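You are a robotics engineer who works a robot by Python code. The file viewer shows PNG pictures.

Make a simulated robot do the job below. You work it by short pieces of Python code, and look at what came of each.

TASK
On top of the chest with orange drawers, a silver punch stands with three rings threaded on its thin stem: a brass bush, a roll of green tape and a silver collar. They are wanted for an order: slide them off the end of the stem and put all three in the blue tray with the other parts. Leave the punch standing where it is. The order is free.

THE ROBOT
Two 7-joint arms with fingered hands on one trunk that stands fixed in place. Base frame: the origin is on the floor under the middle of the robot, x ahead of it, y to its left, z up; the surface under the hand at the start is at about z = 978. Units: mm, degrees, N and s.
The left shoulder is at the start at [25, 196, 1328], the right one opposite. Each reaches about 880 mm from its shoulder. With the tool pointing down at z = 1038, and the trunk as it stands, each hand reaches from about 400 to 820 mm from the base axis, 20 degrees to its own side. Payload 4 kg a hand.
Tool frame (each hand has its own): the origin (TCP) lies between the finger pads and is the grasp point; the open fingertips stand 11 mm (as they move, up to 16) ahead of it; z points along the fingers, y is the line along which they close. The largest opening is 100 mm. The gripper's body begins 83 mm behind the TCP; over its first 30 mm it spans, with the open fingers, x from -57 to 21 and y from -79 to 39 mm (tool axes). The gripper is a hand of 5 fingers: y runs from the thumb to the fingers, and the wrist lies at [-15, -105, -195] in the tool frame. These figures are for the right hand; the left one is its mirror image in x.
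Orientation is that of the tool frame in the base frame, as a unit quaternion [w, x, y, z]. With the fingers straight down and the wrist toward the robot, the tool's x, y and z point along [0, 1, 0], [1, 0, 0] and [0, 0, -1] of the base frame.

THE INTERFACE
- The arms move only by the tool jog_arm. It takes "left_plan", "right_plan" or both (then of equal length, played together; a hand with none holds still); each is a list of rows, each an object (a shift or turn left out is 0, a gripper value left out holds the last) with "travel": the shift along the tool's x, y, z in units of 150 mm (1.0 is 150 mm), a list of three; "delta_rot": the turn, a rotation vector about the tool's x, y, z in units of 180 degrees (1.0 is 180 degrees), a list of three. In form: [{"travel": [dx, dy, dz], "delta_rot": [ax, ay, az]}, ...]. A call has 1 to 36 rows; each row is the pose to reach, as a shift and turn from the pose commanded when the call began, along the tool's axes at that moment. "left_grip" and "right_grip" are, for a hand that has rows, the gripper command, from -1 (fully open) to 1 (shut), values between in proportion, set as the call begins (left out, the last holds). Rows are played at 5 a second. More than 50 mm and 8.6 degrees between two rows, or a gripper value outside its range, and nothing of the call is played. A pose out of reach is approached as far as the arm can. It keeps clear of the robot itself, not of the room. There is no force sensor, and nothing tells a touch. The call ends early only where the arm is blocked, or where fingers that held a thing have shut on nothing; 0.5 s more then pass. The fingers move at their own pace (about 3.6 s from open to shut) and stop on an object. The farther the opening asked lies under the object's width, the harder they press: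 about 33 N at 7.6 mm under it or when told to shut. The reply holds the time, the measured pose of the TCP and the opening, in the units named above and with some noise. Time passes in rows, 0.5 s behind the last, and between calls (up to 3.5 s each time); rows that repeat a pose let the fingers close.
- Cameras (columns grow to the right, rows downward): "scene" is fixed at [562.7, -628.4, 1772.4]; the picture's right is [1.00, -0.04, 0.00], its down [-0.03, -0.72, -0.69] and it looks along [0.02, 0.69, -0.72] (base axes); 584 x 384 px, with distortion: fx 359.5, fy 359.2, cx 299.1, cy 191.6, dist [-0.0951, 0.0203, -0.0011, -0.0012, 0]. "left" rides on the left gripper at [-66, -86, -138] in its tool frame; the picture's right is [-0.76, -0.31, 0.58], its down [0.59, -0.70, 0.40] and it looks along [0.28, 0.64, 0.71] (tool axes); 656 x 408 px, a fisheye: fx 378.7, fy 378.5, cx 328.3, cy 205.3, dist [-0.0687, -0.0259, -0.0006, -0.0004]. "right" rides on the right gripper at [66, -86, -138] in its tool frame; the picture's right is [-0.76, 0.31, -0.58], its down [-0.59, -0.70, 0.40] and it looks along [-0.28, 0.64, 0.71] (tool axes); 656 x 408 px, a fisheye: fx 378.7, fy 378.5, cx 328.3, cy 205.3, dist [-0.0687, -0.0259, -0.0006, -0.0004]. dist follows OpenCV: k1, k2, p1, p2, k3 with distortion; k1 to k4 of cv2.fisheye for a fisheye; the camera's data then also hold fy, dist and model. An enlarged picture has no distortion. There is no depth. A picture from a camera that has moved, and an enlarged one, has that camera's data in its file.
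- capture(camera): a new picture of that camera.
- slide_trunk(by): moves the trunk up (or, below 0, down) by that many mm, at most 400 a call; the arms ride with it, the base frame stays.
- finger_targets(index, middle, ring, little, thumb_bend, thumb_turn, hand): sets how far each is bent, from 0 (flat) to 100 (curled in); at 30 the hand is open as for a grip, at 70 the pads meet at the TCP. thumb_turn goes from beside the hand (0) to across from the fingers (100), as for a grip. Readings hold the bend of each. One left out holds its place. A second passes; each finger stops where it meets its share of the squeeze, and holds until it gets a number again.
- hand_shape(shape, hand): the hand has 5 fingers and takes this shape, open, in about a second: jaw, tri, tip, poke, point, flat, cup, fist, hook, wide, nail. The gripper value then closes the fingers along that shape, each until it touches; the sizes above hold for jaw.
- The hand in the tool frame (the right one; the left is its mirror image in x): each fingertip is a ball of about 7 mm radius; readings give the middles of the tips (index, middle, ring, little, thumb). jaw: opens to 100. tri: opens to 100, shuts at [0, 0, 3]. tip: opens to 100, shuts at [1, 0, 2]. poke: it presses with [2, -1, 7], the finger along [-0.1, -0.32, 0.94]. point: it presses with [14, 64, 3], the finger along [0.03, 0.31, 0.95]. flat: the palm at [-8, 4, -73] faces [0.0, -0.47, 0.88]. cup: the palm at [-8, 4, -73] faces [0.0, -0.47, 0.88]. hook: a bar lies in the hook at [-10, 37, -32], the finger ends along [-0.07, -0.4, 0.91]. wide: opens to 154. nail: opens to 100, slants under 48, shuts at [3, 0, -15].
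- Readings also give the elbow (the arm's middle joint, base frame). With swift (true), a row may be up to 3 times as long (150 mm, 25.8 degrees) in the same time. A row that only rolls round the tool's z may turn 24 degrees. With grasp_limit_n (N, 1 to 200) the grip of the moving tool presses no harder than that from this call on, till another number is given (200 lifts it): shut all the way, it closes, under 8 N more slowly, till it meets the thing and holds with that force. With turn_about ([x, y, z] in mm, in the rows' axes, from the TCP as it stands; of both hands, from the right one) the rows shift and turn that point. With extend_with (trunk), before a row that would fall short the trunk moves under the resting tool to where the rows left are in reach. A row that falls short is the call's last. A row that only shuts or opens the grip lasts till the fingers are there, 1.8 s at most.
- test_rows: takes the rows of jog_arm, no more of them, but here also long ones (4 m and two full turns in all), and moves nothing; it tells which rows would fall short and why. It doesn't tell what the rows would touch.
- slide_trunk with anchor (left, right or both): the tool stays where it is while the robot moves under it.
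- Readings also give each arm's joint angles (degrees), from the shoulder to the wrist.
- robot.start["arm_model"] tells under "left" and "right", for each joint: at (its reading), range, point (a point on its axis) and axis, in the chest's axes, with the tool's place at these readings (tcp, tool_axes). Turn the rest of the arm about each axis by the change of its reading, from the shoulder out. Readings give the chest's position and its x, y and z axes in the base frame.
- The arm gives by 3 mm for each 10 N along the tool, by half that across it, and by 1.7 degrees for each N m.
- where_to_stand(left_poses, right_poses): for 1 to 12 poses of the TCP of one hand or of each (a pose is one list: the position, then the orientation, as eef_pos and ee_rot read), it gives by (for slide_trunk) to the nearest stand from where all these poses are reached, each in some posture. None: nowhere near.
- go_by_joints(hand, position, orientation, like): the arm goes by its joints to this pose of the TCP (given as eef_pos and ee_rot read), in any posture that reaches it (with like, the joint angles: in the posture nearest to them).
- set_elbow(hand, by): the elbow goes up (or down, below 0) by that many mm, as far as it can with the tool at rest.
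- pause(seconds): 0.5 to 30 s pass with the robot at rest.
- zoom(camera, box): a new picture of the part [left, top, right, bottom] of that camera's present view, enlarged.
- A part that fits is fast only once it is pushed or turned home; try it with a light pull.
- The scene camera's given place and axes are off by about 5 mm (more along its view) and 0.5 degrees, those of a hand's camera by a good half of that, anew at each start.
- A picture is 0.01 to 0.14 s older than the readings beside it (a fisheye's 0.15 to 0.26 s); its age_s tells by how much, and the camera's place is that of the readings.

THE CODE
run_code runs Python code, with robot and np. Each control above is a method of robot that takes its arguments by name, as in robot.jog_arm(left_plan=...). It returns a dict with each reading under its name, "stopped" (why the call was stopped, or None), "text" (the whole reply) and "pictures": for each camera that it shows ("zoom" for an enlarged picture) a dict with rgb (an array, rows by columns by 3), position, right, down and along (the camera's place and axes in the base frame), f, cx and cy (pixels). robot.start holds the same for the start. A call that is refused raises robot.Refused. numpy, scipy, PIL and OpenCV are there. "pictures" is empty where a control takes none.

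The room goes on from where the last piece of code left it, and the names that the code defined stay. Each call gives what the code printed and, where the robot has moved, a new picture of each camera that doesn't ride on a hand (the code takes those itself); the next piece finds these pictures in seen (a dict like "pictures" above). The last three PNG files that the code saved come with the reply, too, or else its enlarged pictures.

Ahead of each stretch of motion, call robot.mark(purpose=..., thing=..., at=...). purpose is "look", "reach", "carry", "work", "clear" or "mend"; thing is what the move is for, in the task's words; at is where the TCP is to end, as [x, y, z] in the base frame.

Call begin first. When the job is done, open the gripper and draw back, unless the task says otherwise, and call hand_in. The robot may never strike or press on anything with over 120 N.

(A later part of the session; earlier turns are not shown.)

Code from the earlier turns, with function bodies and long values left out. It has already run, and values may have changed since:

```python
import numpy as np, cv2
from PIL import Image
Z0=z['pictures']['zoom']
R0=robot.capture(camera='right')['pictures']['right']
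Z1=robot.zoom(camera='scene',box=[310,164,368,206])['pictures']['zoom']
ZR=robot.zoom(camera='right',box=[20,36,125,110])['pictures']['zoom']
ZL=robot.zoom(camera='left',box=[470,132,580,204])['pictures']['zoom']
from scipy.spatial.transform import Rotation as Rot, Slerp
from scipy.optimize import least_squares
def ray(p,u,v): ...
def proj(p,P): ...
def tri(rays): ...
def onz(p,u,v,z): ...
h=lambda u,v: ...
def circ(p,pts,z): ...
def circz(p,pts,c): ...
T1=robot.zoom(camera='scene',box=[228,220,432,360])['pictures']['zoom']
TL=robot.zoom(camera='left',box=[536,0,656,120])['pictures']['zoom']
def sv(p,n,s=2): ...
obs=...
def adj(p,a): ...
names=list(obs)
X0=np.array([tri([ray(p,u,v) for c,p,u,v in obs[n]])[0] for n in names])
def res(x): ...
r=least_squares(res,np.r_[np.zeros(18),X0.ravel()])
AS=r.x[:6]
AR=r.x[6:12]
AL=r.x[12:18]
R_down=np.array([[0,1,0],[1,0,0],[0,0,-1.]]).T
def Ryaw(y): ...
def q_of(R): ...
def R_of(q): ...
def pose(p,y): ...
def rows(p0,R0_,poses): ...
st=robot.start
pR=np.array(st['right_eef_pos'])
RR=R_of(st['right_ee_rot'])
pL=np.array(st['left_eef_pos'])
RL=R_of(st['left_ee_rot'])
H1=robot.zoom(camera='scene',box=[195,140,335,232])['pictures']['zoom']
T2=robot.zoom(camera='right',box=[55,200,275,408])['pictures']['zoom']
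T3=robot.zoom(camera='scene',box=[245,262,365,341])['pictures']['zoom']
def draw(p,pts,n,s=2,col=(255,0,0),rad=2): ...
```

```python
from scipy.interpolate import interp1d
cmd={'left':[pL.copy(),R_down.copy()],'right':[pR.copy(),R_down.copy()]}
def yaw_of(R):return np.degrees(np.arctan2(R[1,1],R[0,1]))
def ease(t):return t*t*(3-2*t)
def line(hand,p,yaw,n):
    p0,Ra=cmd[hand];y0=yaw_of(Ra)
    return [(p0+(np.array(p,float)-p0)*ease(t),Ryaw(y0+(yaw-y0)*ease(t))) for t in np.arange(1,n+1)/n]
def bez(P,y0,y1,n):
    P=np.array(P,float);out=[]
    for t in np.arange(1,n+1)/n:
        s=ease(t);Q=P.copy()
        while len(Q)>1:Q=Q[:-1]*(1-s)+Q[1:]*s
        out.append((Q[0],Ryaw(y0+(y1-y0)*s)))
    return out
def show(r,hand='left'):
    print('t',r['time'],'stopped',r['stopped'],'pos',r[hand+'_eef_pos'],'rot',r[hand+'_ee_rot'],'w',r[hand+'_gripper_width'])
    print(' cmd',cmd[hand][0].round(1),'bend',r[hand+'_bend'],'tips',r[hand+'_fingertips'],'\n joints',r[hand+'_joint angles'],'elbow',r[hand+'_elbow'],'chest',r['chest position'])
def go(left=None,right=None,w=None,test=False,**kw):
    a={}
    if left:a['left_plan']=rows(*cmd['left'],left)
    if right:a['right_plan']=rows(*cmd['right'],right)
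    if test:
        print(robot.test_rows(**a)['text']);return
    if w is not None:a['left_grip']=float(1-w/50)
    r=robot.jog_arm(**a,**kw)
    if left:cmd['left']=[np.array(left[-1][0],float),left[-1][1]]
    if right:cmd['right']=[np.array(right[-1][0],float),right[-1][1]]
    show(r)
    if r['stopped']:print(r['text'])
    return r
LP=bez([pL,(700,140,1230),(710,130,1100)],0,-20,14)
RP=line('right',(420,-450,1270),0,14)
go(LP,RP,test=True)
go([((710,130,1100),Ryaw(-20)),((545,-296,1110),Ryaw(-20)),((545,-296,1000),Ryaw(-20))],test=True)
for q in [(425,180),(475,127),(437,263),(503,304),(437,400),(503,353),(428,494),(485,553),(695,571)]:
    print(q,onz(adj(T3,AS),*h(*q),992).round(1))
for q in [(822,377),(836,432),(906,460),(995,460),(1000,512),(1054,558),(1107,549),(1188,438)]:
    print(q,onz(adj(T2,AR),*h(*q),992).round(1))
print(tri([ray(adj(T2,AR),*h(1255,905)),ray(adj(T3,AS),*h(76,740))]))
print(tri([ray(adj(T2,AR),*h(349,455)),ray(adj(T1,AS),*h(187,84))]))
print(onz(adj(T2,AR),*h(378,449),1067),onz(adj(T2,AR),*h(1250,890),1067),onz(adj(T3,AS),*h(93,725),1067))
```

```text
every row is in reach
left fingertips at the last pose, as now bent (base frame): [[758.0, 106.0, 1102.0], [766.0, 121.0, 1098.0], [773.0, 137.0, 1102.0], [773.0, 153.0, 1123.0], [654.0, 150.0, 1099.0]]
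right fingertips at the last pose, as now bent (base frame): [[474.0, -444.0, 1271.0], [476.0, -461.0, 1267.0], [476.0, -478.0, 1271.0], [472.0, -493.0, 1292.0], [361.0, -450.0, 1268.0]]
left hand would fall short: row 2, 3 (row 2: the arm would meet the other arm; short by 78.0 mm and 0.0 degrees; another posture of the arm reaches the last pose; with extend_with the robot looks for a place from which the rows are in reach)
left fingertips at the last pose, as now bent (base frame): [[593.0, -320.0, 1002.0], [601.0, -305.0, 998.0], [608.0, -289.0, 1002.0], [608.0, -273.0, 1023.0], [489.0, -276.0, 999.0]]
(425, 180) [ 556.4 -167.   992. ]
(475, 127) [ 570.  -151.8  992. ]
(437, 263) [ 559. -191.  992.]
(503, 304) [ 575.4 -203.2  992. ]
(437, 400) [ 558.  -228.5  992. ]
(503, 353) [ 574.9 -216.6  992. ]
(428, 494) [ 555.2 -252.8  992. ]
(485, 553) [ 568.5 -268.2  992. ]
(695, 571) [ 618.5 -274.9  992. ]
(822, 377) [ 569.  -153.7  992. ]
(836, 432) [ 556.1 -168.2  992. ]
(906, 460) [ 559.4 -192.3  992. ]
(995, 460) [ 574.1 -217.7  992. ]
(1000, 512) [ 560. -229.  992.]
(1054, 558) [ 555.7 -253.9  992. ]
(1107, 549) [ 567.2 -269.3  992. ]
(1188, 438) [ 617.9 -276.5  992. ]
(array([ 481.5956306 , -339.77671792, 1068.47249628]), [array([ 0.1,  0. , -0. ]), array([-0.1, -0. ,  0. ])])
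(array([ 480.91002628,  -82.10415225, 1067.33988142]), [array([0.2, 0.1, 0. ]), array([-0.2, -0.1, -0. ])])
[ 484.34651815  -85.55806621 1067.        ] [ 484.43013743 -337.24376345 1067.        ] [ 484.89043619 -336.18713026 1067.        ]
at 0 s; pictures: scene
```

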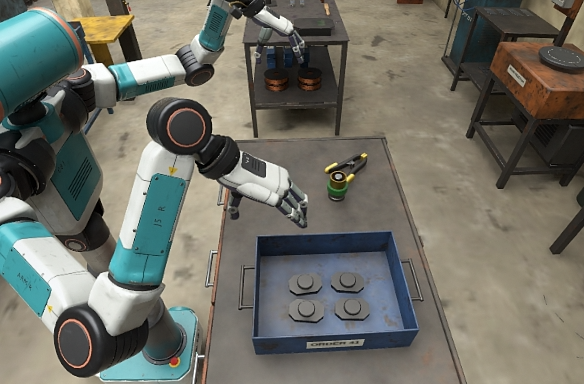

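```python
robot.mark(purpose='reach',thing='brass bush',at=[710,130,1090])
r=robot.hand_shape(shape='tri',hand='left');show(r)
LP=bez([pL,(700,140,1230),(710,130,1090)],0,-20,14)
r=go(LP,RP,w=76)
def tcp(r,hand='left'):return np.array(r[hand+'_eef_pos']),R_of(r[hand+'_ee_rot'])
def tips(r):
    p,R=tcp(r);return np.array([p+R@np.array(t) for t in r['left_fingertips']])
def zoom_at(cam,P,half):
    c=robot.capture(camera=cam);p=c['pictures'][cam];u,v=proj(p,P)[0];H,W=p['rgb'].shape[:2]
    hv=half*(0.66 if cam=='scene' else 1)
    u=np.clip(u,half,W-half);v=np.clip(v,hv,H-hv)
    z=robot.zoom(camera=cam,box=[int(u-half),int(v-hv),int(u+half),int(v+hv)])
    return p,z['pictures']['zoom'],z
L1,ZL1,r1=zoom_at('left',(710,130,1030),90)
S1,ZS1,_=zoom_at('scene',(700,130,1075),55)
draw(L1,tips(r),'a');sv(ZL1,'b');draw(adj(ZS1,AS),tips(r),'c')
```

```text
t 0.9 stopped None pos [552.3, 296.5, 1340.3] rot [0.0, 0.706, 0.708, 0.0] w 99.6
 cmd [ 552.3  296.5 1340. ] bend [31.0, 30.0, 90.0, 91.0, 29.0, 98.0] tips [[-9.0, 54.9, 0.4], [9.5, 57.0, 4.2], [24.3, -14.9, -35.4], [35.0, -13.9, -40.7], [-0.5, -57.7, 3.0]] 
 joints [74.3, 41.0, -23.4, 96.8, 52.0, -114.0, 24.3] elbow [288.7, 413.8, 1281.4] chest [5.3, 1.8, 1329.4]
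t 4.9 stopped None pos [710.0, 128.7, 1091.5] rot [0.0, 0.819, 0.574, 0.0] w 76.4
 cmd [ 710.  130. 1090.] bend [39.0, 40.0, 94.0, 96.0, 39.0, 99.0] tips [[-9.4, 43.5, 3.2], [9.4, 45.1, 3.5], [24.1, -16.1, -40.6], [33.1, -16.3, -49.1], [-0.5, -46.0, 2.5]] 
 joints [66.0, 21.2, -45.5, 63.8, 47.6, -70.8, 7.5] elbow [334.1, 300.4, 1210.4] chest [5.3, 1.8, 1329.4]
at 5 s; pictures: scene, a.png, b.png, c.png
```

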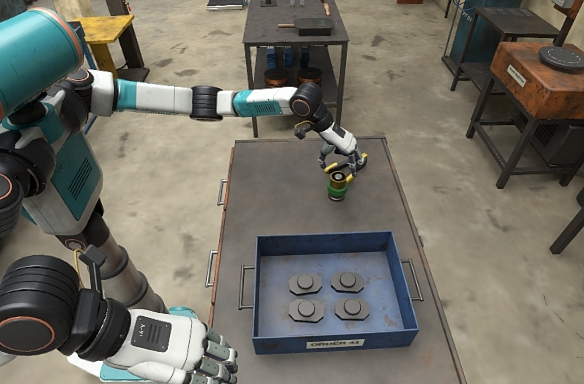

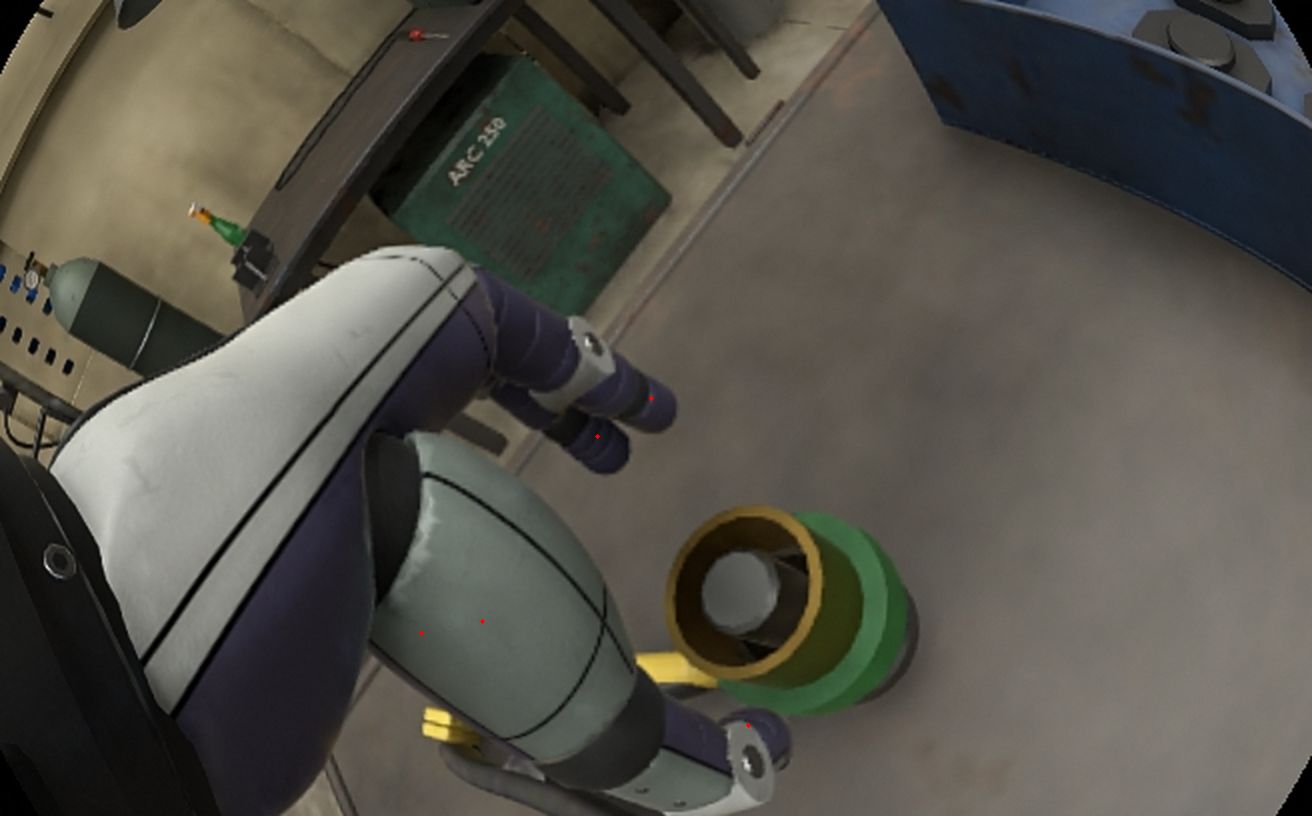

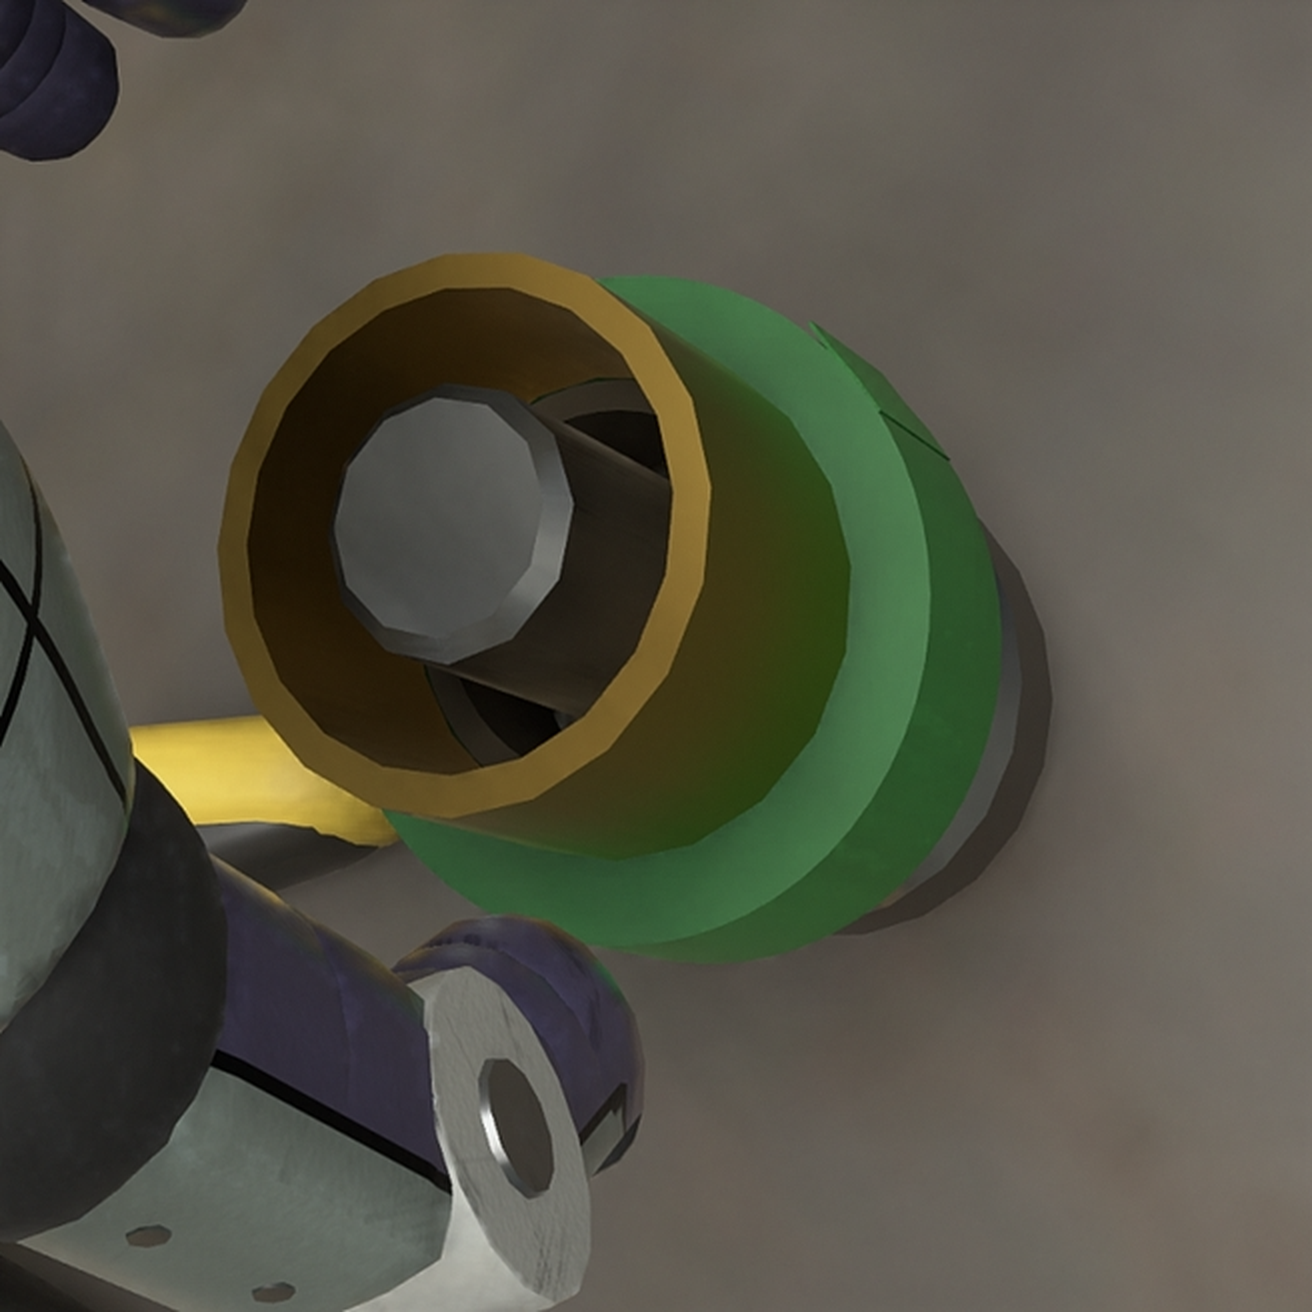

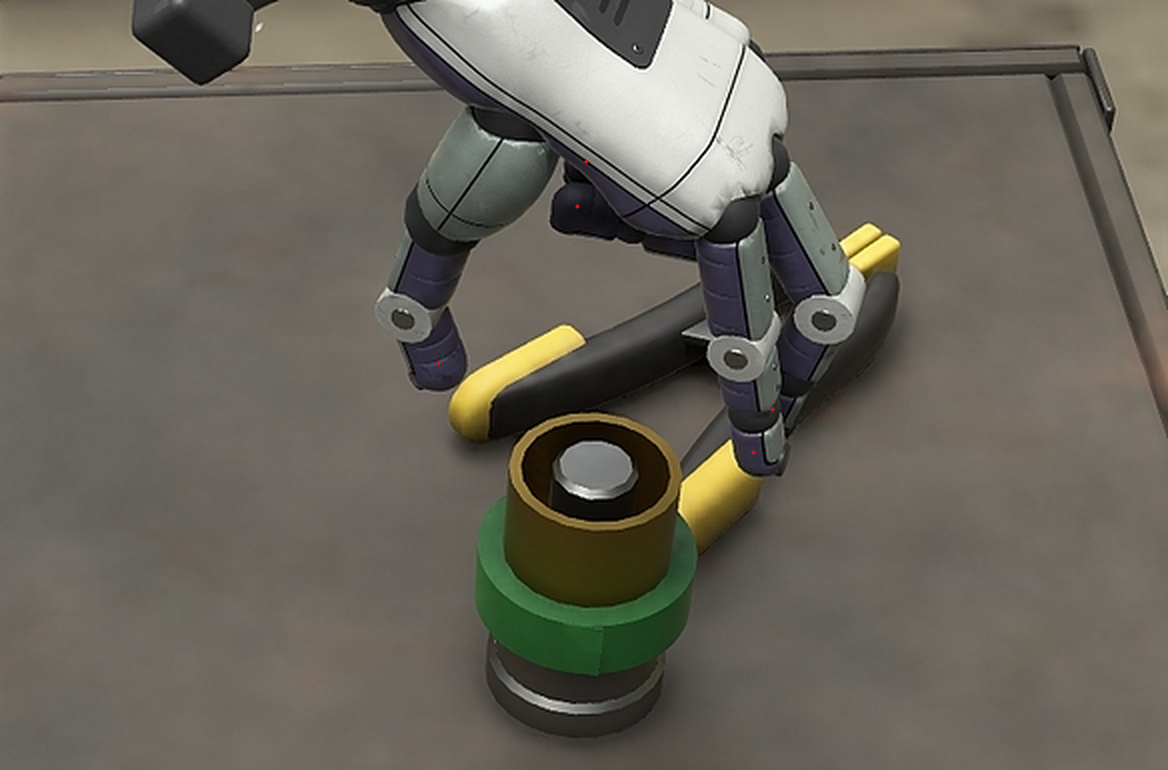

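```python
def adjL(p,r,a):
    # a: camera error in tool frame
    P,R=tcp(r);return adj(p,np.r_[R@a[:3],R@a[3:]])
aL=np.r_[R_down.T@AL[:3],R_down.T@AL[3:]]
stemv=[(437,397),(488,405),(527,445),(543,508),(530,572),(493,620),(440,638),(388,627),(350,587),(335,528),(349,467),(386,420)]
bushv=[(219,548),(230,465),(263,388),(313,323),(375,277),(446,253),(519,254),(588,277),(648,326),(692,400),(711,488),(704,583),(671,672),(612,748),(535,798),(450,817),(368,803),(298,762),(251,702),(225,630)]
tapev=[(640,276),(750,297),(830,352),(905,460),(930,590),(905,725),(830,850),(730,922),(630,946),(420,858)]
footv=[(1015,565),(1043,630),(1053,700),(1045,765),(1018,830),(975,882),(920,918),(860,935)]
for a in (np.zeros(6),aL):
    p=adjL(ZL1,r1,a)
    c=circ(p,stemv,1061)[0];u=proj(p,[c[0],c[1],1061])[0]
    print('stem',c,tri([ray(p,*u),ray(adjL(ZL,st,a),*h(518,580))]),tri([ray(p,*u),ray(adj(Z1,AS),*h(572.5,220))]))
    print('bush',circ(p,bushv,1059),'tape',circ(p,tapev,1029),'foot',circ(p,footv,978))
print(r1['left_eef_pos'])
go([((545,-296,1110),Ryaw(-20)),((545,-296,1000),Ryaw(-20))],test=True)
go([((548,-302,1110),Ryaw(-10)),((548,-302,1000),Ryaw(-10))],test=True)
# hand outline in the tool frame
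P,R=tcp(r1);pz=adj(ZS1,AS)
def on_tool_x(p,u,v,x):
    o,d=ray(p,*h(u,v));o=R.T@(o-P);d=R.T@d;return (o+d*(x-o[0])/d[0]).round()
for n,u,v,x in [('thumbjoint',402,319,-10),('thumbjoint out',375,310,-8),('thumbtip',440,366,0),('thumb mcp',438,213,0),('thumb base',510,125,0),('thenar',535,205,0),('idx pip',734,358,-19),('mid pip',824,320,1),('mid out',866,285,18),('ring tip',577,208,24),('ring low',675,256,22)]:
    print(n,on_tool_x(pz,u,v,x))
```

```text
Traceback (most recent call last):
  File "code10", line 10, in <module>
    p=adjL(ZL1,r1,a)
  File "code10", line 3, in adjL
    P,R=tcp(r);return adj(p,np.r_[R@a[:3],R@a[3:]])
        ~~~^^^
  File "code9", line 5, in tcp
    def tcp(r,hand='left'):return np.array(r[hand+'_eef_pos']),R_of(r[hand+'_ee_rot'])
                                           ~^^^^^^^^^^^^^^^^^
KeyError: 'left_eef_pos'
at 5 s; pictures: none, as the robot has not moved
```

```python
print(r1.keys(),r1['text']);r1=r
print(ZL1['position'],tcp(r)[0]+tcp(r)[1]@np.array([-66,-86,-138]),ZL['position'],pL+RL@np.array([-66,-86,-138]))
for a in (np.zeros(6),aL):
    p=adjL(ZL1,r1,a)
    c=circ(p,stemv,1061)[0];u=proj(p,[c[0],c[1],1061])[0]
    print('stem',c,tri([ray(p,*u),ray(adjL(ZL,st,a),*h(518,580))]),tri([ray(p,*u),ray(adj(Z1,AS),*h(572.5,220))]))
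    print('bush',circ(p,bushv,1059),'tape',circ(p,tapev,1029),'foot',circ(p,footv,978))
go([((545,-296,1110),Ryaw(-20)),((545,-296,1000),Ryaw(-20))],test=True)
go([((548,-302,1110),Ryaw(-10)),((548,-302,1000),Ryaw(-10))],test=True)
P,R=tcp(r1);pz=adj(ZS1,AS)
def on_tool_x(p,u,v,x):
    o,d=ray(p,*h(u,v));o=R.T@(o-P);d=R.T@d;return (o+d*(x-o[0])/d[0]).round()
for n,u,v,x in [('thumbjoint',402,319,-10),('thumbjoint out',375,310,-8),('thumbtip',440,366,0),('thumb mcp',438,213,0),('thumb base',510,125,0),('thenar',535,205,0),('idx pip',734,358,-19),('mid pip',824,320,1),('mid out',866,285,18),('ring tip',577,208,24),('ring low',675,256,22)]:
    print(n,on_tool_x(pz,u,v,x))
```

```text
dict_keys(['stopped', 'text', '2.98 times; it has an f, cx and cy of its own', 'pictures']) 2.98 times; it has an f, cx and cy of its own
[ 606.2   97.2 1228.2] [ 606.64145398   96.00426689 1229.5       ] [ 466.1  231.5 1478.5] [ 466.3  230.5 1478. ]
stem [707.1 130.7  10.2] (array([ 705.82435445,  130.19271344, 1063.41906155]), [array([ 0.1, -0. ,  0.1]), array([-0.1,  0. , -0.1])]) (array([ 709.74969966,  131.67456089, 1058.95599505]), [array([1. , 0.5, 0.7]), array([-1. , -0.5, -0.7])])
bush (array([707.2, 130.6,  24.1]), np.float64(0.28)) tape (array([707.1, 130.5,  31. ]), np.float64(0.23)) foot (array([706.6, 130.4,  25.9]), np.float64(0.03))
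stem [709.  130.2  10.2] (array([ 709.61464654,  130.12830722, 1061.39860315]), [array([ 0.6, -0. ,  0.4]), array([-0.6,  0. , -0.4])]) (array([ 709.98525772,  130.56096014, 1060.5576062 ]), [array([0.5, 0.2, 0.3]), array([-0.5, -0.2, -0.3])])
bush (array([709.1, 130.1,  24.1]), np.float64(0.27)) tape (array([709.1, 130. ,  31.1]), np.float64(0.22)) foot (array([708.6, 129.8,  25.9]), np.float64(0.03))
every row is in reach
left fingertips at the last pose, as now bent (base frame): [[583.0, -320.0, 999.0], [589.0, -303.0, 998.0], [537.0, -268.0, 1043.0], [540.0, -259.0, 1051.0], [501.0, -280.0, 999.0]]
left hand would fall short: row 1, 2 (row 1: joint 2 at its end (1 is at the shoulder); short by 6.0 mm and 0.0 degrees; the last pose is in reach with the trunk moved by -200.0 mm; with extend_with the robot looks for a place from which the rows are in reach)
left fingertips at the last pose, as now bent (base frame): [[590.0, -318.0, 999.0], [593.0, -301.0, 998.0], [535.0, -275.0, 1043.0], [537.0, -267.0, 1051.0], [501.0, -294.0, 999.0]]
thumbjoint [-10. -55. -19.]
thumbjoint out [ -8. -63. -18.]
thumbtip [  0. -46.   4.]
thumb mcp [  0. -49. -49.]
thumb base [  0. -31. -83.]
thenar [  0. -23. -58.]
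idx pip [-19.  36. -36.]
mid pip [  1.  56. -38.]
mid out [ 18.  64. -38.]
ring tip [ 24. -16. -40.]
ring low [ 22.  12. -32.]
at 5 s; pictures: scene
```

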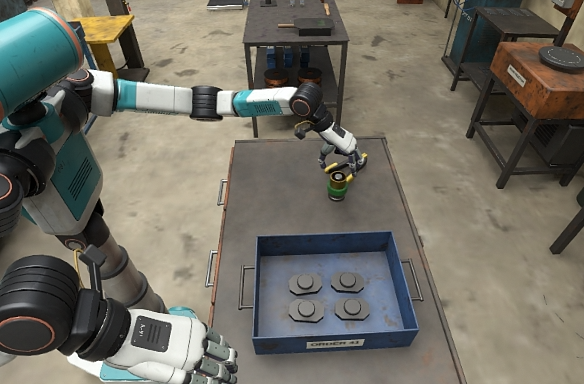

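```python
C=np.array([708.7,130.8])
robot.mark(purpose='reach',thing='brass bush',at=[*C,1048])
r=go(line('left',(*C,1048),-20,5),w=68)
r=go([tuple(cmd['left'])],w=0,grasp_limit_n=15)
L2,ZL2,_=zoom_at('left',(709,130,1040),110)
S2,ZS2,_=zoom_at('scene',(700,130,1045),50)
sv(ZL2,'b',1.5);draw(adj(ZS2,AS),tips(r),'c');print(tips(r).round(1))
```

```text
t 6.3 stopped None pos [707.6, 131.8, 1049.3] rot [0.0, 0.819, 0.574, -0.001] w 68.2
 cmd [ 708.7  130.8 1048. ] bend [43.0, 43.0, 94.0, 96.0, 43.0, 99.0] tips [[-9.3, 41.0, 3.3], [9.7, 41.0, 3.7], [24.3, -16.9, -41.2], [34.8, -15.0, -49.1], [0.1, -41.9, 3.0]] 
 joints [62.4, 21.0, -45.8, 62.7, 46.4, -66.7, 6.6] elbow [322.4, 298.1, 1187.6] chest [5.4, 1.6, 1329.4]
t 8.4 stopped None pos [706.4, 131.5, 1049.5] rot [0.0, 0.819, 0.574, -0.002] w 38.2
 cmd [ 708.7  130.8 1048. ] bend [56.0, 57.0, 97.0, 100.0, 55.0, 100.0] tips [[-8.9, 24.4, 5.1], [9.4, 23.6, 4.1], [22.8, -18.4, -47.5], [31.9, -17.4, -55.8], [0.0, -31.7, 2.8]] 
 joints [62.3, 21.1, -45.8, 62.9, 46.3, -66.7, 6.8] elbow [322.4, 298.1, 1187.6] chest [5.4, 1.6, 1329.4]
[[ 726.3  114.8 1044.4]
 [ 731.8  132.3 1045.3]
 [ 697.   159.3 1097. ]
 [ 701.1  167.6 1105.2]
 [ 676.6  142.3 1046.8]]
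at 8 s; pictures: scene, b.png, c.png
```

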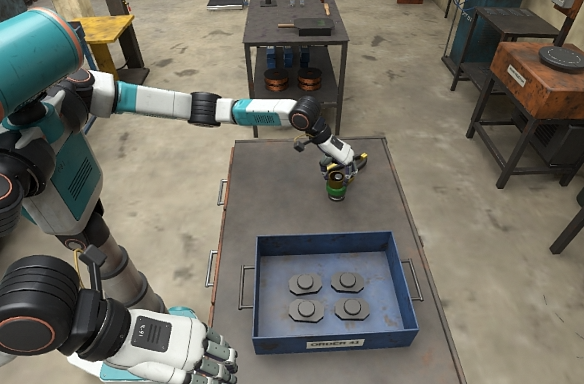

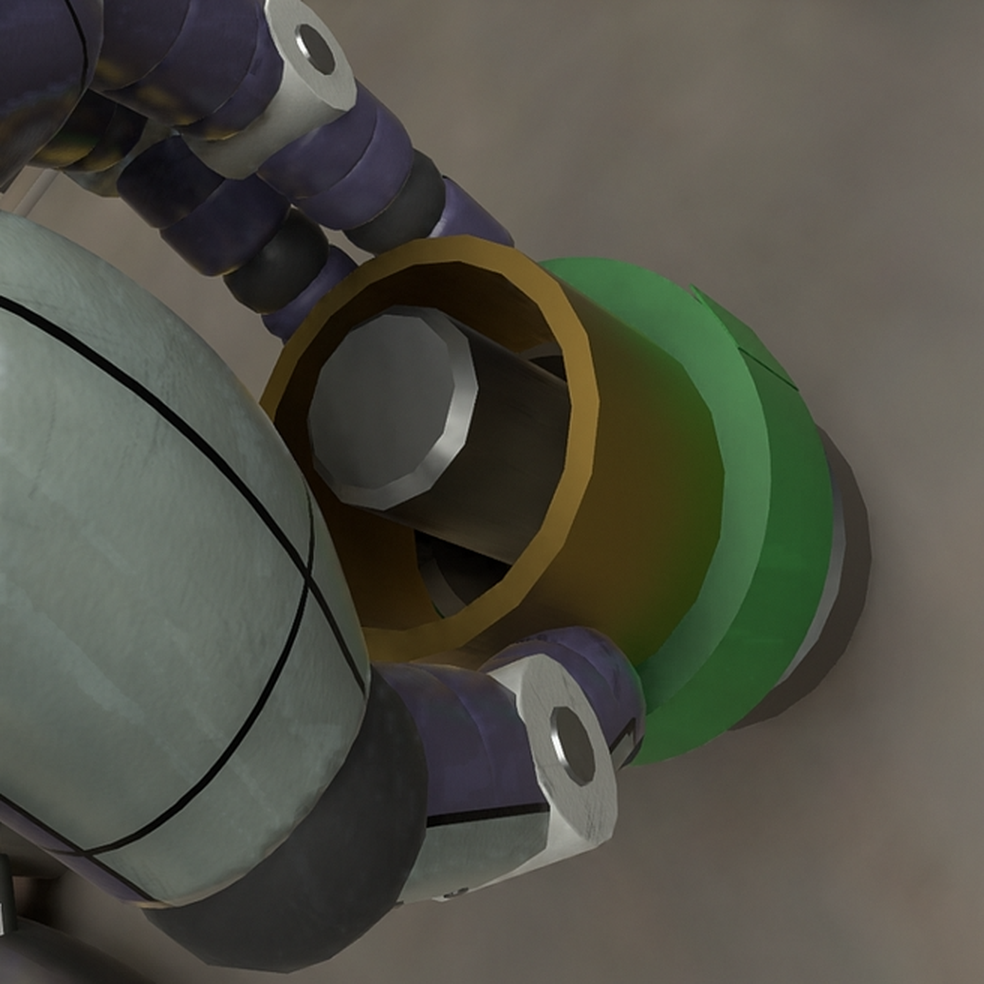

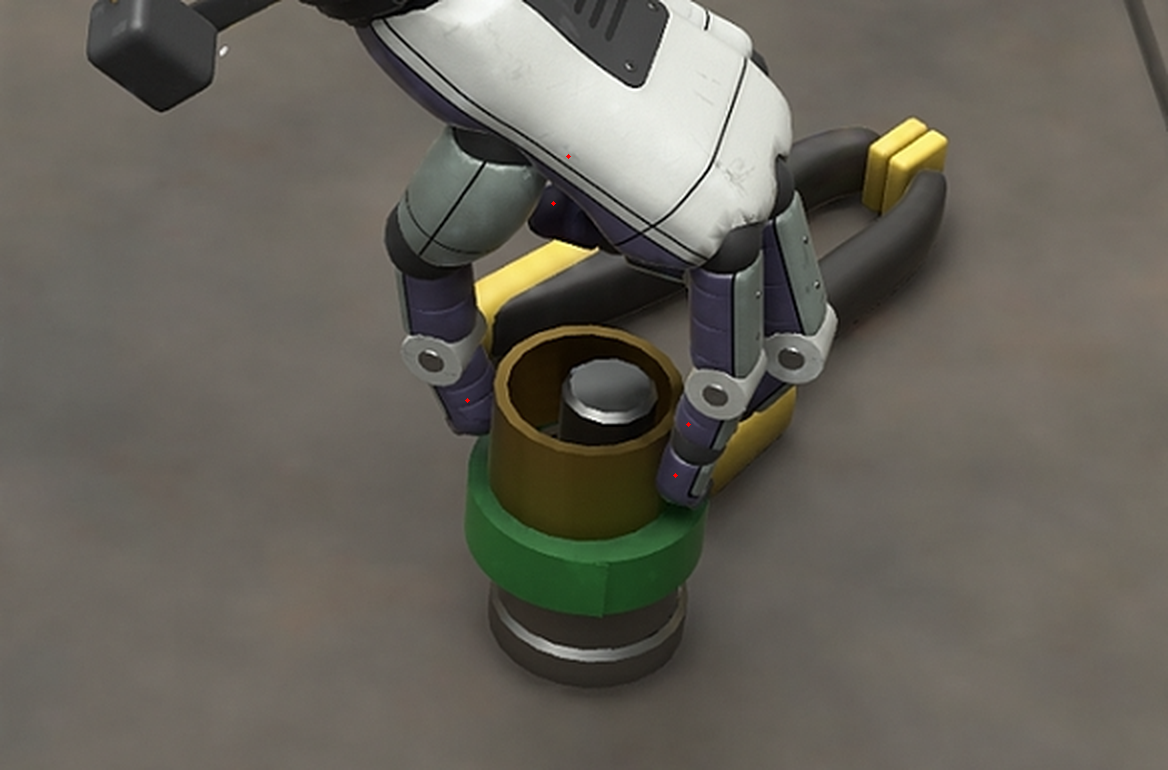

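```python
def path(wps,yaw1,rad=35,vmax=200,v0=60,d0=30,v1=60,d1=20,acc=260,yaw_span=None):
    """rounded polyline from the commanded pose; slow for first d0 / last d1 mm"""
    W=[cmd['left'][0]]+[np.array(w,float) for w in wps];y0=yaw_of(cmd['left'][1])
    rads=rad if np.ndim(rad) else [rad]*(len(W)-2)
    pts=[W[0]]
    for i in range(1,len(W)-1):
        a=W[i-1]-W[i];b=W[i+1]-W[i];la,lb=np.linalg.norm(a),np.linalg.norm(b)
        ra=min(rads[i-1]*(1 if abs(a[2])>.8*la else 2),la*(.95 if i==1 else .5));rb=min(rads[i-1]*(1 if abs(b[2])>.8*lb else 2),lb*(.95 if i==len(W)-2 else .5))
        A=W[i]+a/la*ra;B=W[i]+b/lb*rb
        pts+=[(1-t)**2*A+2*t*(1-t)*W[i]+t*t*B for t in np.linspace(0,1,30)]
    pts.append(W[-1]);pts=np.array(pts)
    s=np.r_[0,np.cumsum(np.linalg.norm(np.diff(pts,axis=0),axis=1)+1e-9)]
    ss=np.linspace(0,s[-1],800);D=interp1d(s,pts,axis=0)(ss);ds=ss[1]
    hs=np.r_[0,np.cumsum(np.linalg.norm(np.diff(D[:,:2],axis=0),axis=1))];f=hs/max(hs[-1],1e-6)
    Y=y0+(yaw1-y0)*f
    v=np.full(800,float(vmax));v[ss<d0]=v0;v[ss>s[-1]-d1]=v1
    v=np.minimum(v,40/np.maximum(np.abs(np.gradient(Y,ds)),1e-6));v[0]=v[-1]=8
    for i in range(1,800):v[i]=min(v[i],np.sqrt(v[i-1]**2+2*acc*ds))
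    for i in range(798,-1,-1):v[i]=min(v[i],np.sqrt(v[i+1]**2+2*acc*ds))
    t=np.r_[0,np.cumsum(ds/((v[1:]+v[:-1])/2))];n=int(np.ceil(t[-1]*5))
    tt=np.minimum(np.arange(1,n+1)/n*t[-1],t[-1])
    return [(p,Ryaw(y)) for p,y in zip(interp1d(t,D,axis=0)(tt),np.interp(tt,t,Y))]
PP=path([(711,130,1056),(711,130,1122),(547,-290,1122),(547,-290,1075)],-30,rad=[4,32,25],d0=38,d1=10)
print(len(PP));print(np.array([[*p,yaw_of(R)] for p,R in PP]).round())
tr=robot.test_rows(left_plan=rows(*cmd['left'],PP))['text'];print(tr)
if tr.startswith('every'):
    robot.mark(purpose='carry',thing='brass bush',at=[547,-290,1002])
    r=go(PP)
    L3=robot.capture(camera='left')['pictures']['left']
    S3,ZS3,_=zoom_at('scene',(540,-270,1060),70)
    _,ZS3b,_=zoom_at('scene',(705,125,1020),30)
    sv(L3,'a');draw(adj(ZS3,AS),tips(r),'b');sv(ZS3b,'c')
```

```text
20
[[ 710.  130. 1054.  -20.]
 [ 711.  130. 1065.  -20.]
 [ 711.  130. 1077.  -20.]
 [ 711.  130. 1089.  -20.]
 [ 709.  125. 1106.  -20.]
 [ 700.  102. 1119.  -21.]
 [ 687.   68. 1122.  -22.]
 [ 673.   32. 1122.  -22.]
 [ 659.   -3. 1122.  -23.]
 [ 645.  -39. 1122.  -24.]
 [ 631.  -74. 1122.  -25.]
 [ 617. -110. 1122.  -26.]
 [ 604. -145. 1122.  -27.]
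 [ 590. -181. 1122.  -27.]
 [ 576. -216. 1122.  -28.]
 [ 562. -252. 1122.  -29.]
 [ 551. -281. 1114.  -30.]
 [ 547. -290. 1095.  -30.]
 [ 547. -290. 1081.  -30.]
 [ 547. -290. 1075.  -30.]]
every row is in reach
left fingertips at the last pose, as now bent (base frame): [[563.0, -310.0, 1073.0], [571.0, -294.0, 1073.0], [541.0, -260.0, 1124.0], [547.0, -254.0, 1133.0], [519.0, -274.0, 1074.0]]
t 12.8 stopped None pos [546.1, -289.5, 1076.9] rot [0.0, 0.865, 0.502, 0.002] w 37.1
 cmd [ 547. -290. 1075.] bend [56.0, 57.0, 100.0, 100.0, 55.0, 100.0] tips [[-8.9, 24.4, 5.1], [9.4, 23.6, 4.1], [22.8, -19.4, -54.0], [32.1, -17.5, -63.5], [0.0, -31.7, 2.8]] 
 joints [83.0, -16.3, -89.3, 57.3, 53.9, -62.8, 51.1] elbow [343.0, 69.5, 1282.9] chest [5.5, 1.3, 1329.2]
at 13 s; pictures: scene, a.png, b.png, c.png
```

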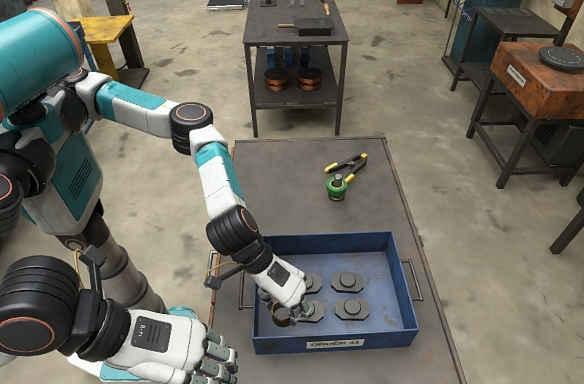

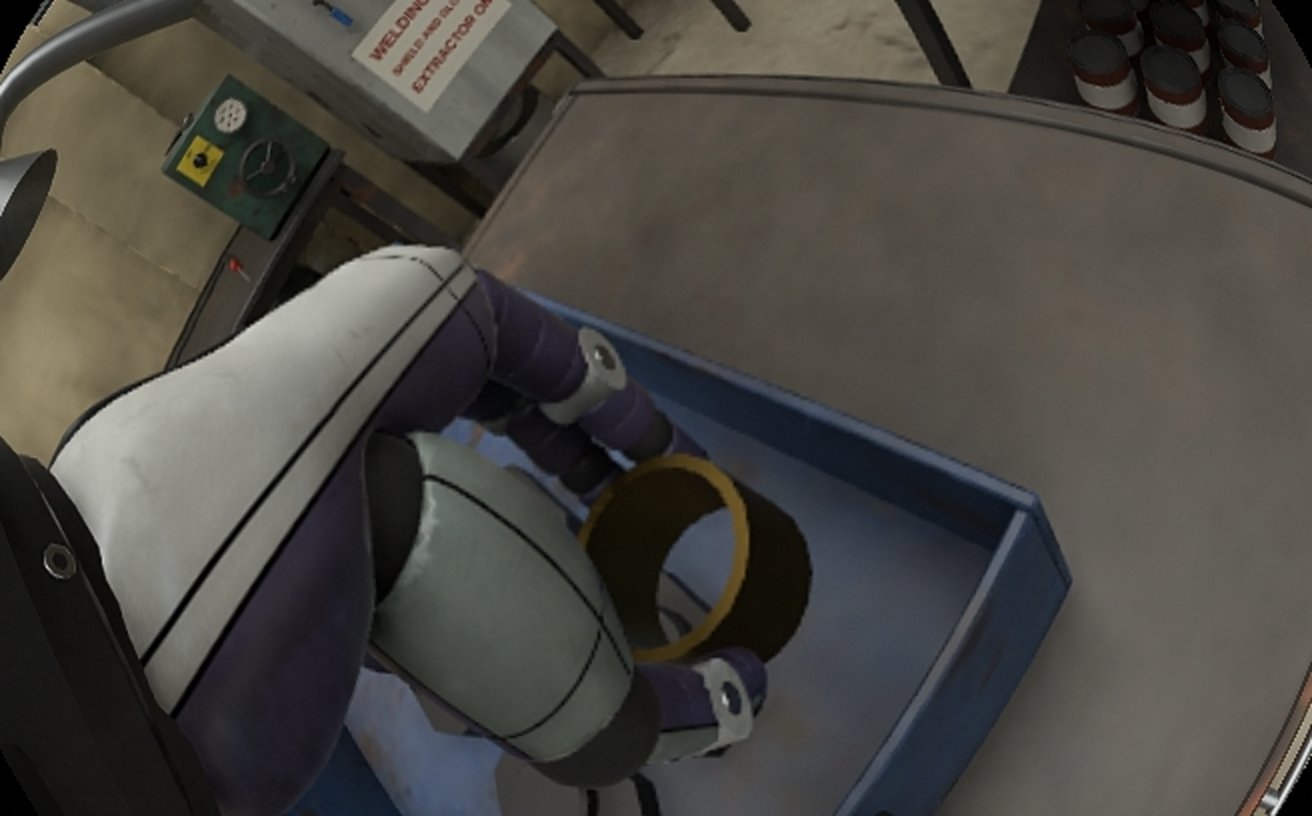

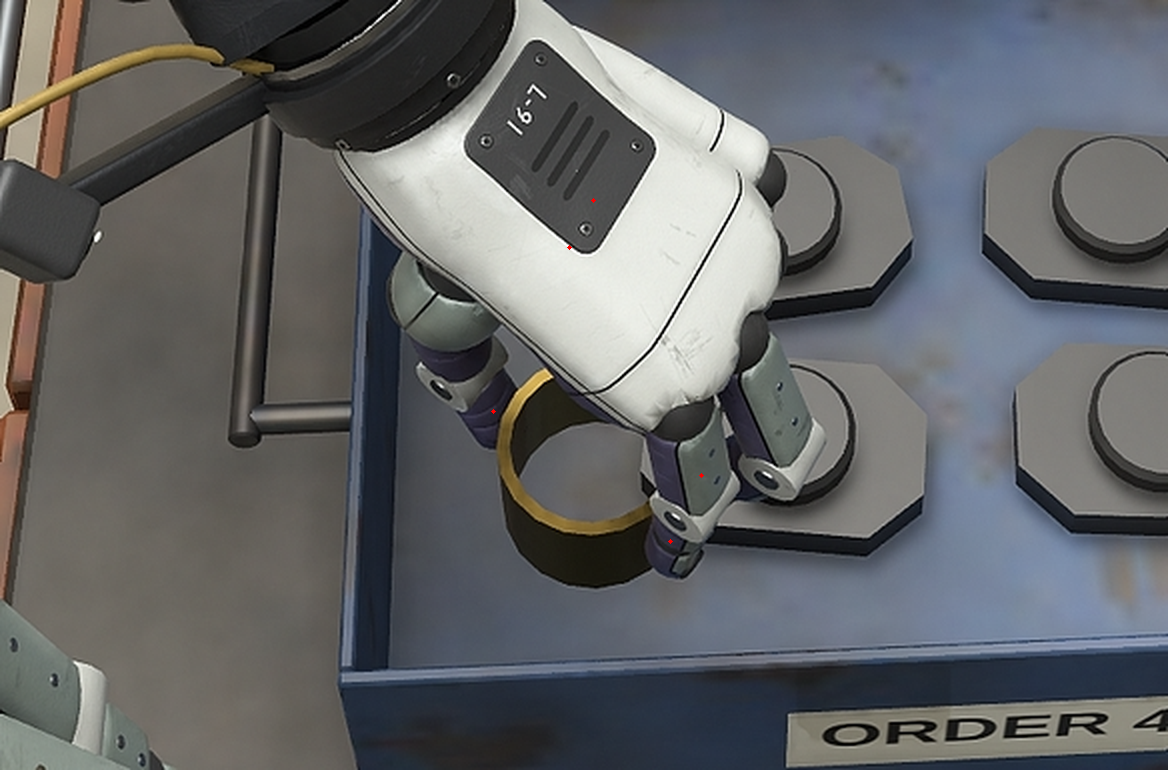

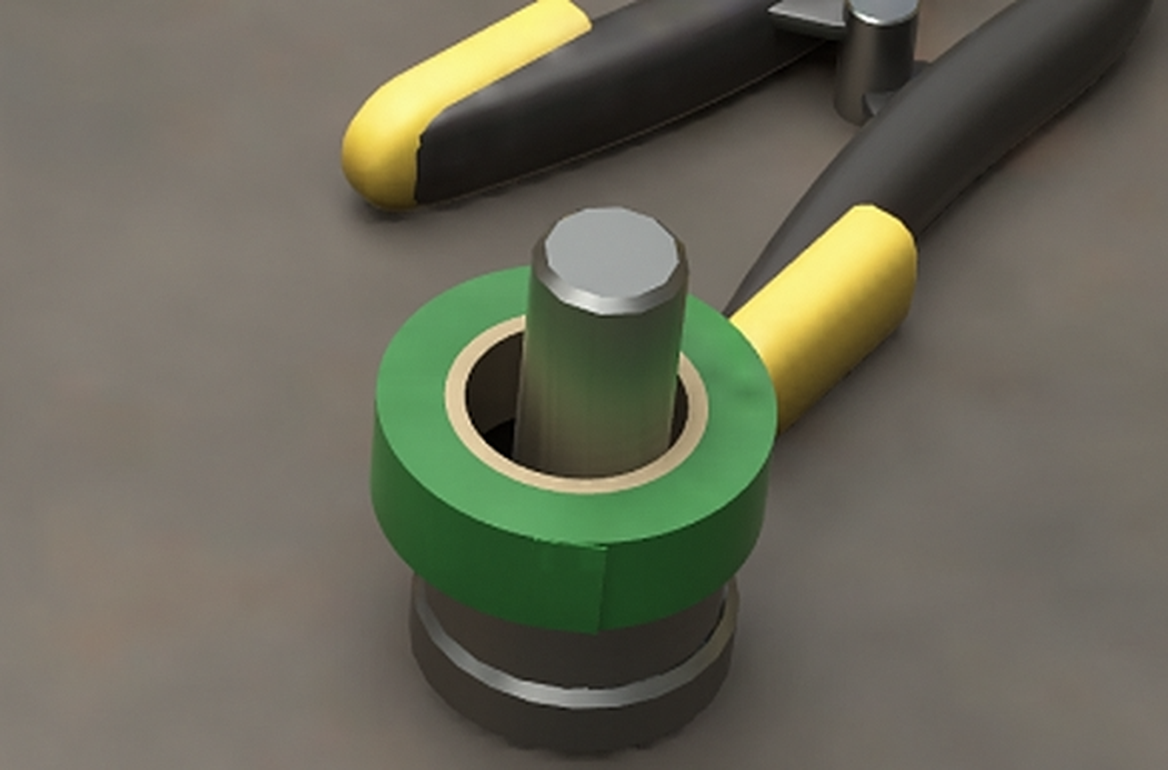

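```python
p=adjL(L3,r,aL);ps=adj(ZS3,AS)
print('rim',tri([ray(p,*h(1037,495)),ray(ps,*h(338,683))]),onz(p,*h(1020,509),1067))
print('bottom corner',onz(p,*h(1072,580),978))
for z in (979,981,983,985):print(z,onz(p,*h(993,552),z).round(1),onz(adj(T1,AS),*h(208,192),z).round(1),onz(ps,*h(388,665),z).round(1))
print('bush',circ(ps,[(498,450),(510,490),(545,523),(592,533),(635,523),(515,395),(545,371)],1086))
pt=adj(ZS3b,AS)
print('stem',onz(pt,*h(612,252),1061),onz(adj(Z1,AS),*h(572.5,220),1061))
print('tape',circ(pt,[(377,400),(400,465),(470,522),(570,544),(680,527),(755,470),(777,410),(750,335),(420,315),(500,272)],1029))
print('tape in',circ(pt,[(465,400),(490,450),(575,479),(660,456),(689,408),(500,342)],1029))
print('stem r',circ(pt,[(530,265),(545,295),(605,316),(670,300),(689,268)],1059))
for y in (-70,-85,-100):
    print(y);go([((547,-290,1110),Ryaw(-30)),((521,-150,1110),Ryaw(y)),((521,-150,995),Ryaw(y)),((518,-226,1110),Ryaw(y)),((518,-226,995),Ryaw(y))],test=True)
```

```text
rim (array([ 479.81396377, -339.59666839, 1065.962219  ]), [array([1.3, 0.8, 0.2]), array([-1.3, -0.8, -0.2])]) [ 480.30427928 -336.0714945  1067.        ]
bottom corner [ 478.25558849 -340.41217331  978.        ]
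979 [ 507.8 -337.5  979. ] [484. -82. 979.] [ 484.4 -299.   979. ]
981 [ 507.2 -337.2  981. ] [484.2 -83.4 981. ] [ 484.6 -299.8  981. ]
983 [ 506.6 -336.9  983. ] [484.4 -84.8 983. ] [ 484.8 -300.6  983. ]
985 [ 506.  -336.7  985. ] [484.6 -86.2 985. ] [ 485.  -301.5  985. ]
bush (array([ 544.2, -289.5,   23.5]), np.float64(0.3))
stem [ 710.67051957  130.55442253 1061.        ] [ 710.46513599  130.69540384 1061.        ]
tape (array([707.6, 130.9,  31. ]), np.float64(0.99))
tape in (array([707.6, 131.1,  17.3]), np.float64(0.35))
stem r (array([710.2, 130.5,  12.1]), np.float64(0.33))
-70
every row is in reach
left fingertips at the last pose, as now bent (base frame): [[517.0, -252.0, 993.0], [533.0, -245.0, 993.0], [532.0, -200.0, 1052.0], [541.0, -199.0, 1060.0], [506.0, -197.0, 994.0]]
-85
every row is in reach
left fingertips at the last pose, as now bent (base frame): [[510.0, -252.0, 993.0], [528.0, -249.0, 993.0], [538.0, -205.0, 1052.0], [547.0, -206.0, 1060.0], [514.0, -195.0, 994.0]]
-100
every row is in reach
left fingertips at the last pose, as now bent (base frame): [[504.0, -249.0, 993.0], [522.0, -251.0, 993.0], [543.0, -211.0, 1052.0], [551.0, -215.0, 1060.0], [522.0, -195.0, 994.0]]
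at 13 s; pictures: scene
```

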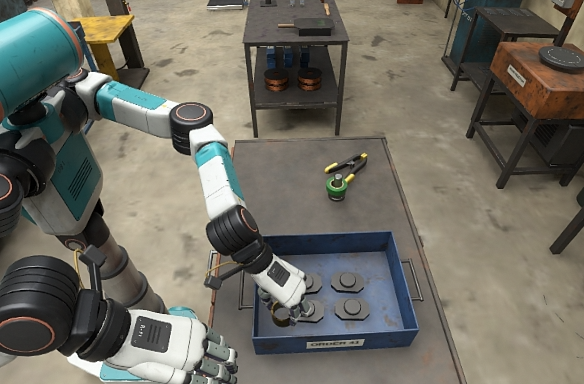

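```python
robot.mark(purpose='carry',thing='brass bush',at=[546,-292,1000])
r=go(path([(546,-292,1000)],-30,vmax=110,d0=0,v1=35,d1=8))
_,ZS4,_=zoom_at('scene',(540,-280,1030),50)
L4=robot.capture(camera='left')['pictures']['left'];sv(L4,'a')
if not r['stopped']:
    robot.mark(purpose='clear',thing='brass bush',at=[545,-291,1060])
    r=go([tuple(cmd['left'])],w=57)
    L5=robot.capture(camera='left')['pictures']['left'];sv(L5,'b')
    _,ZS5,_=zoom_at('scene',(540,-280,1030),50)
    Image.fromarray(np.vstack([ZS4['rgb'],ZS5['rgb']])).save('c.png')
```

```text
t 14.3 stopped None pos [543.5, -291.4, 1003.1] rot [0.0, 0.865, 0.502, 0.002] w 36.7
 cmd [ 546. -292. 1000.] bend [56.0, 57.0, 100.0, 100.0, 55.0, 100.0] tips [[-8.9, 24.4, 5.1], [9.4, 23.6, 4.1], [22.8, -19.3, -54.8], [32.1, -17.5, -63.5], [-1.5, -31.1, 4.2]] 
 joints [76.4, -18.0, -93.9, 52.3, 49.7, -56.3, 52.4] elbow [330.8, 62.1, 1244.7] chest [6.0, -0.8, 1328.9]
t 16.0 stopped None pos [543.7, -291.7, 1003.0] rot [0.001, 0.865, 0.502, 0.002] w 57.8
 cmd [ 546. -292. 1000.] bend [47.0, 47.0, 94.0, 97.0, 47.0, 100.0] tips [[-9.0, 35.4, 3.9], [9.2, 35.9, 3.7], [23.1, -16.5, -41.4], [32.6, -15.4, -50.0], [-0.1, -36.6, 3.1]] 
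 joints [76.3, -18.1, -93.9, 52.0, 49.7, -56.2, 52.3] elbow [330.8, 62.1, 1244.7] chest [5.9, -0.6, 1328.9]
at 16 s; pictures: scene, a.png, b.png, c.png
```

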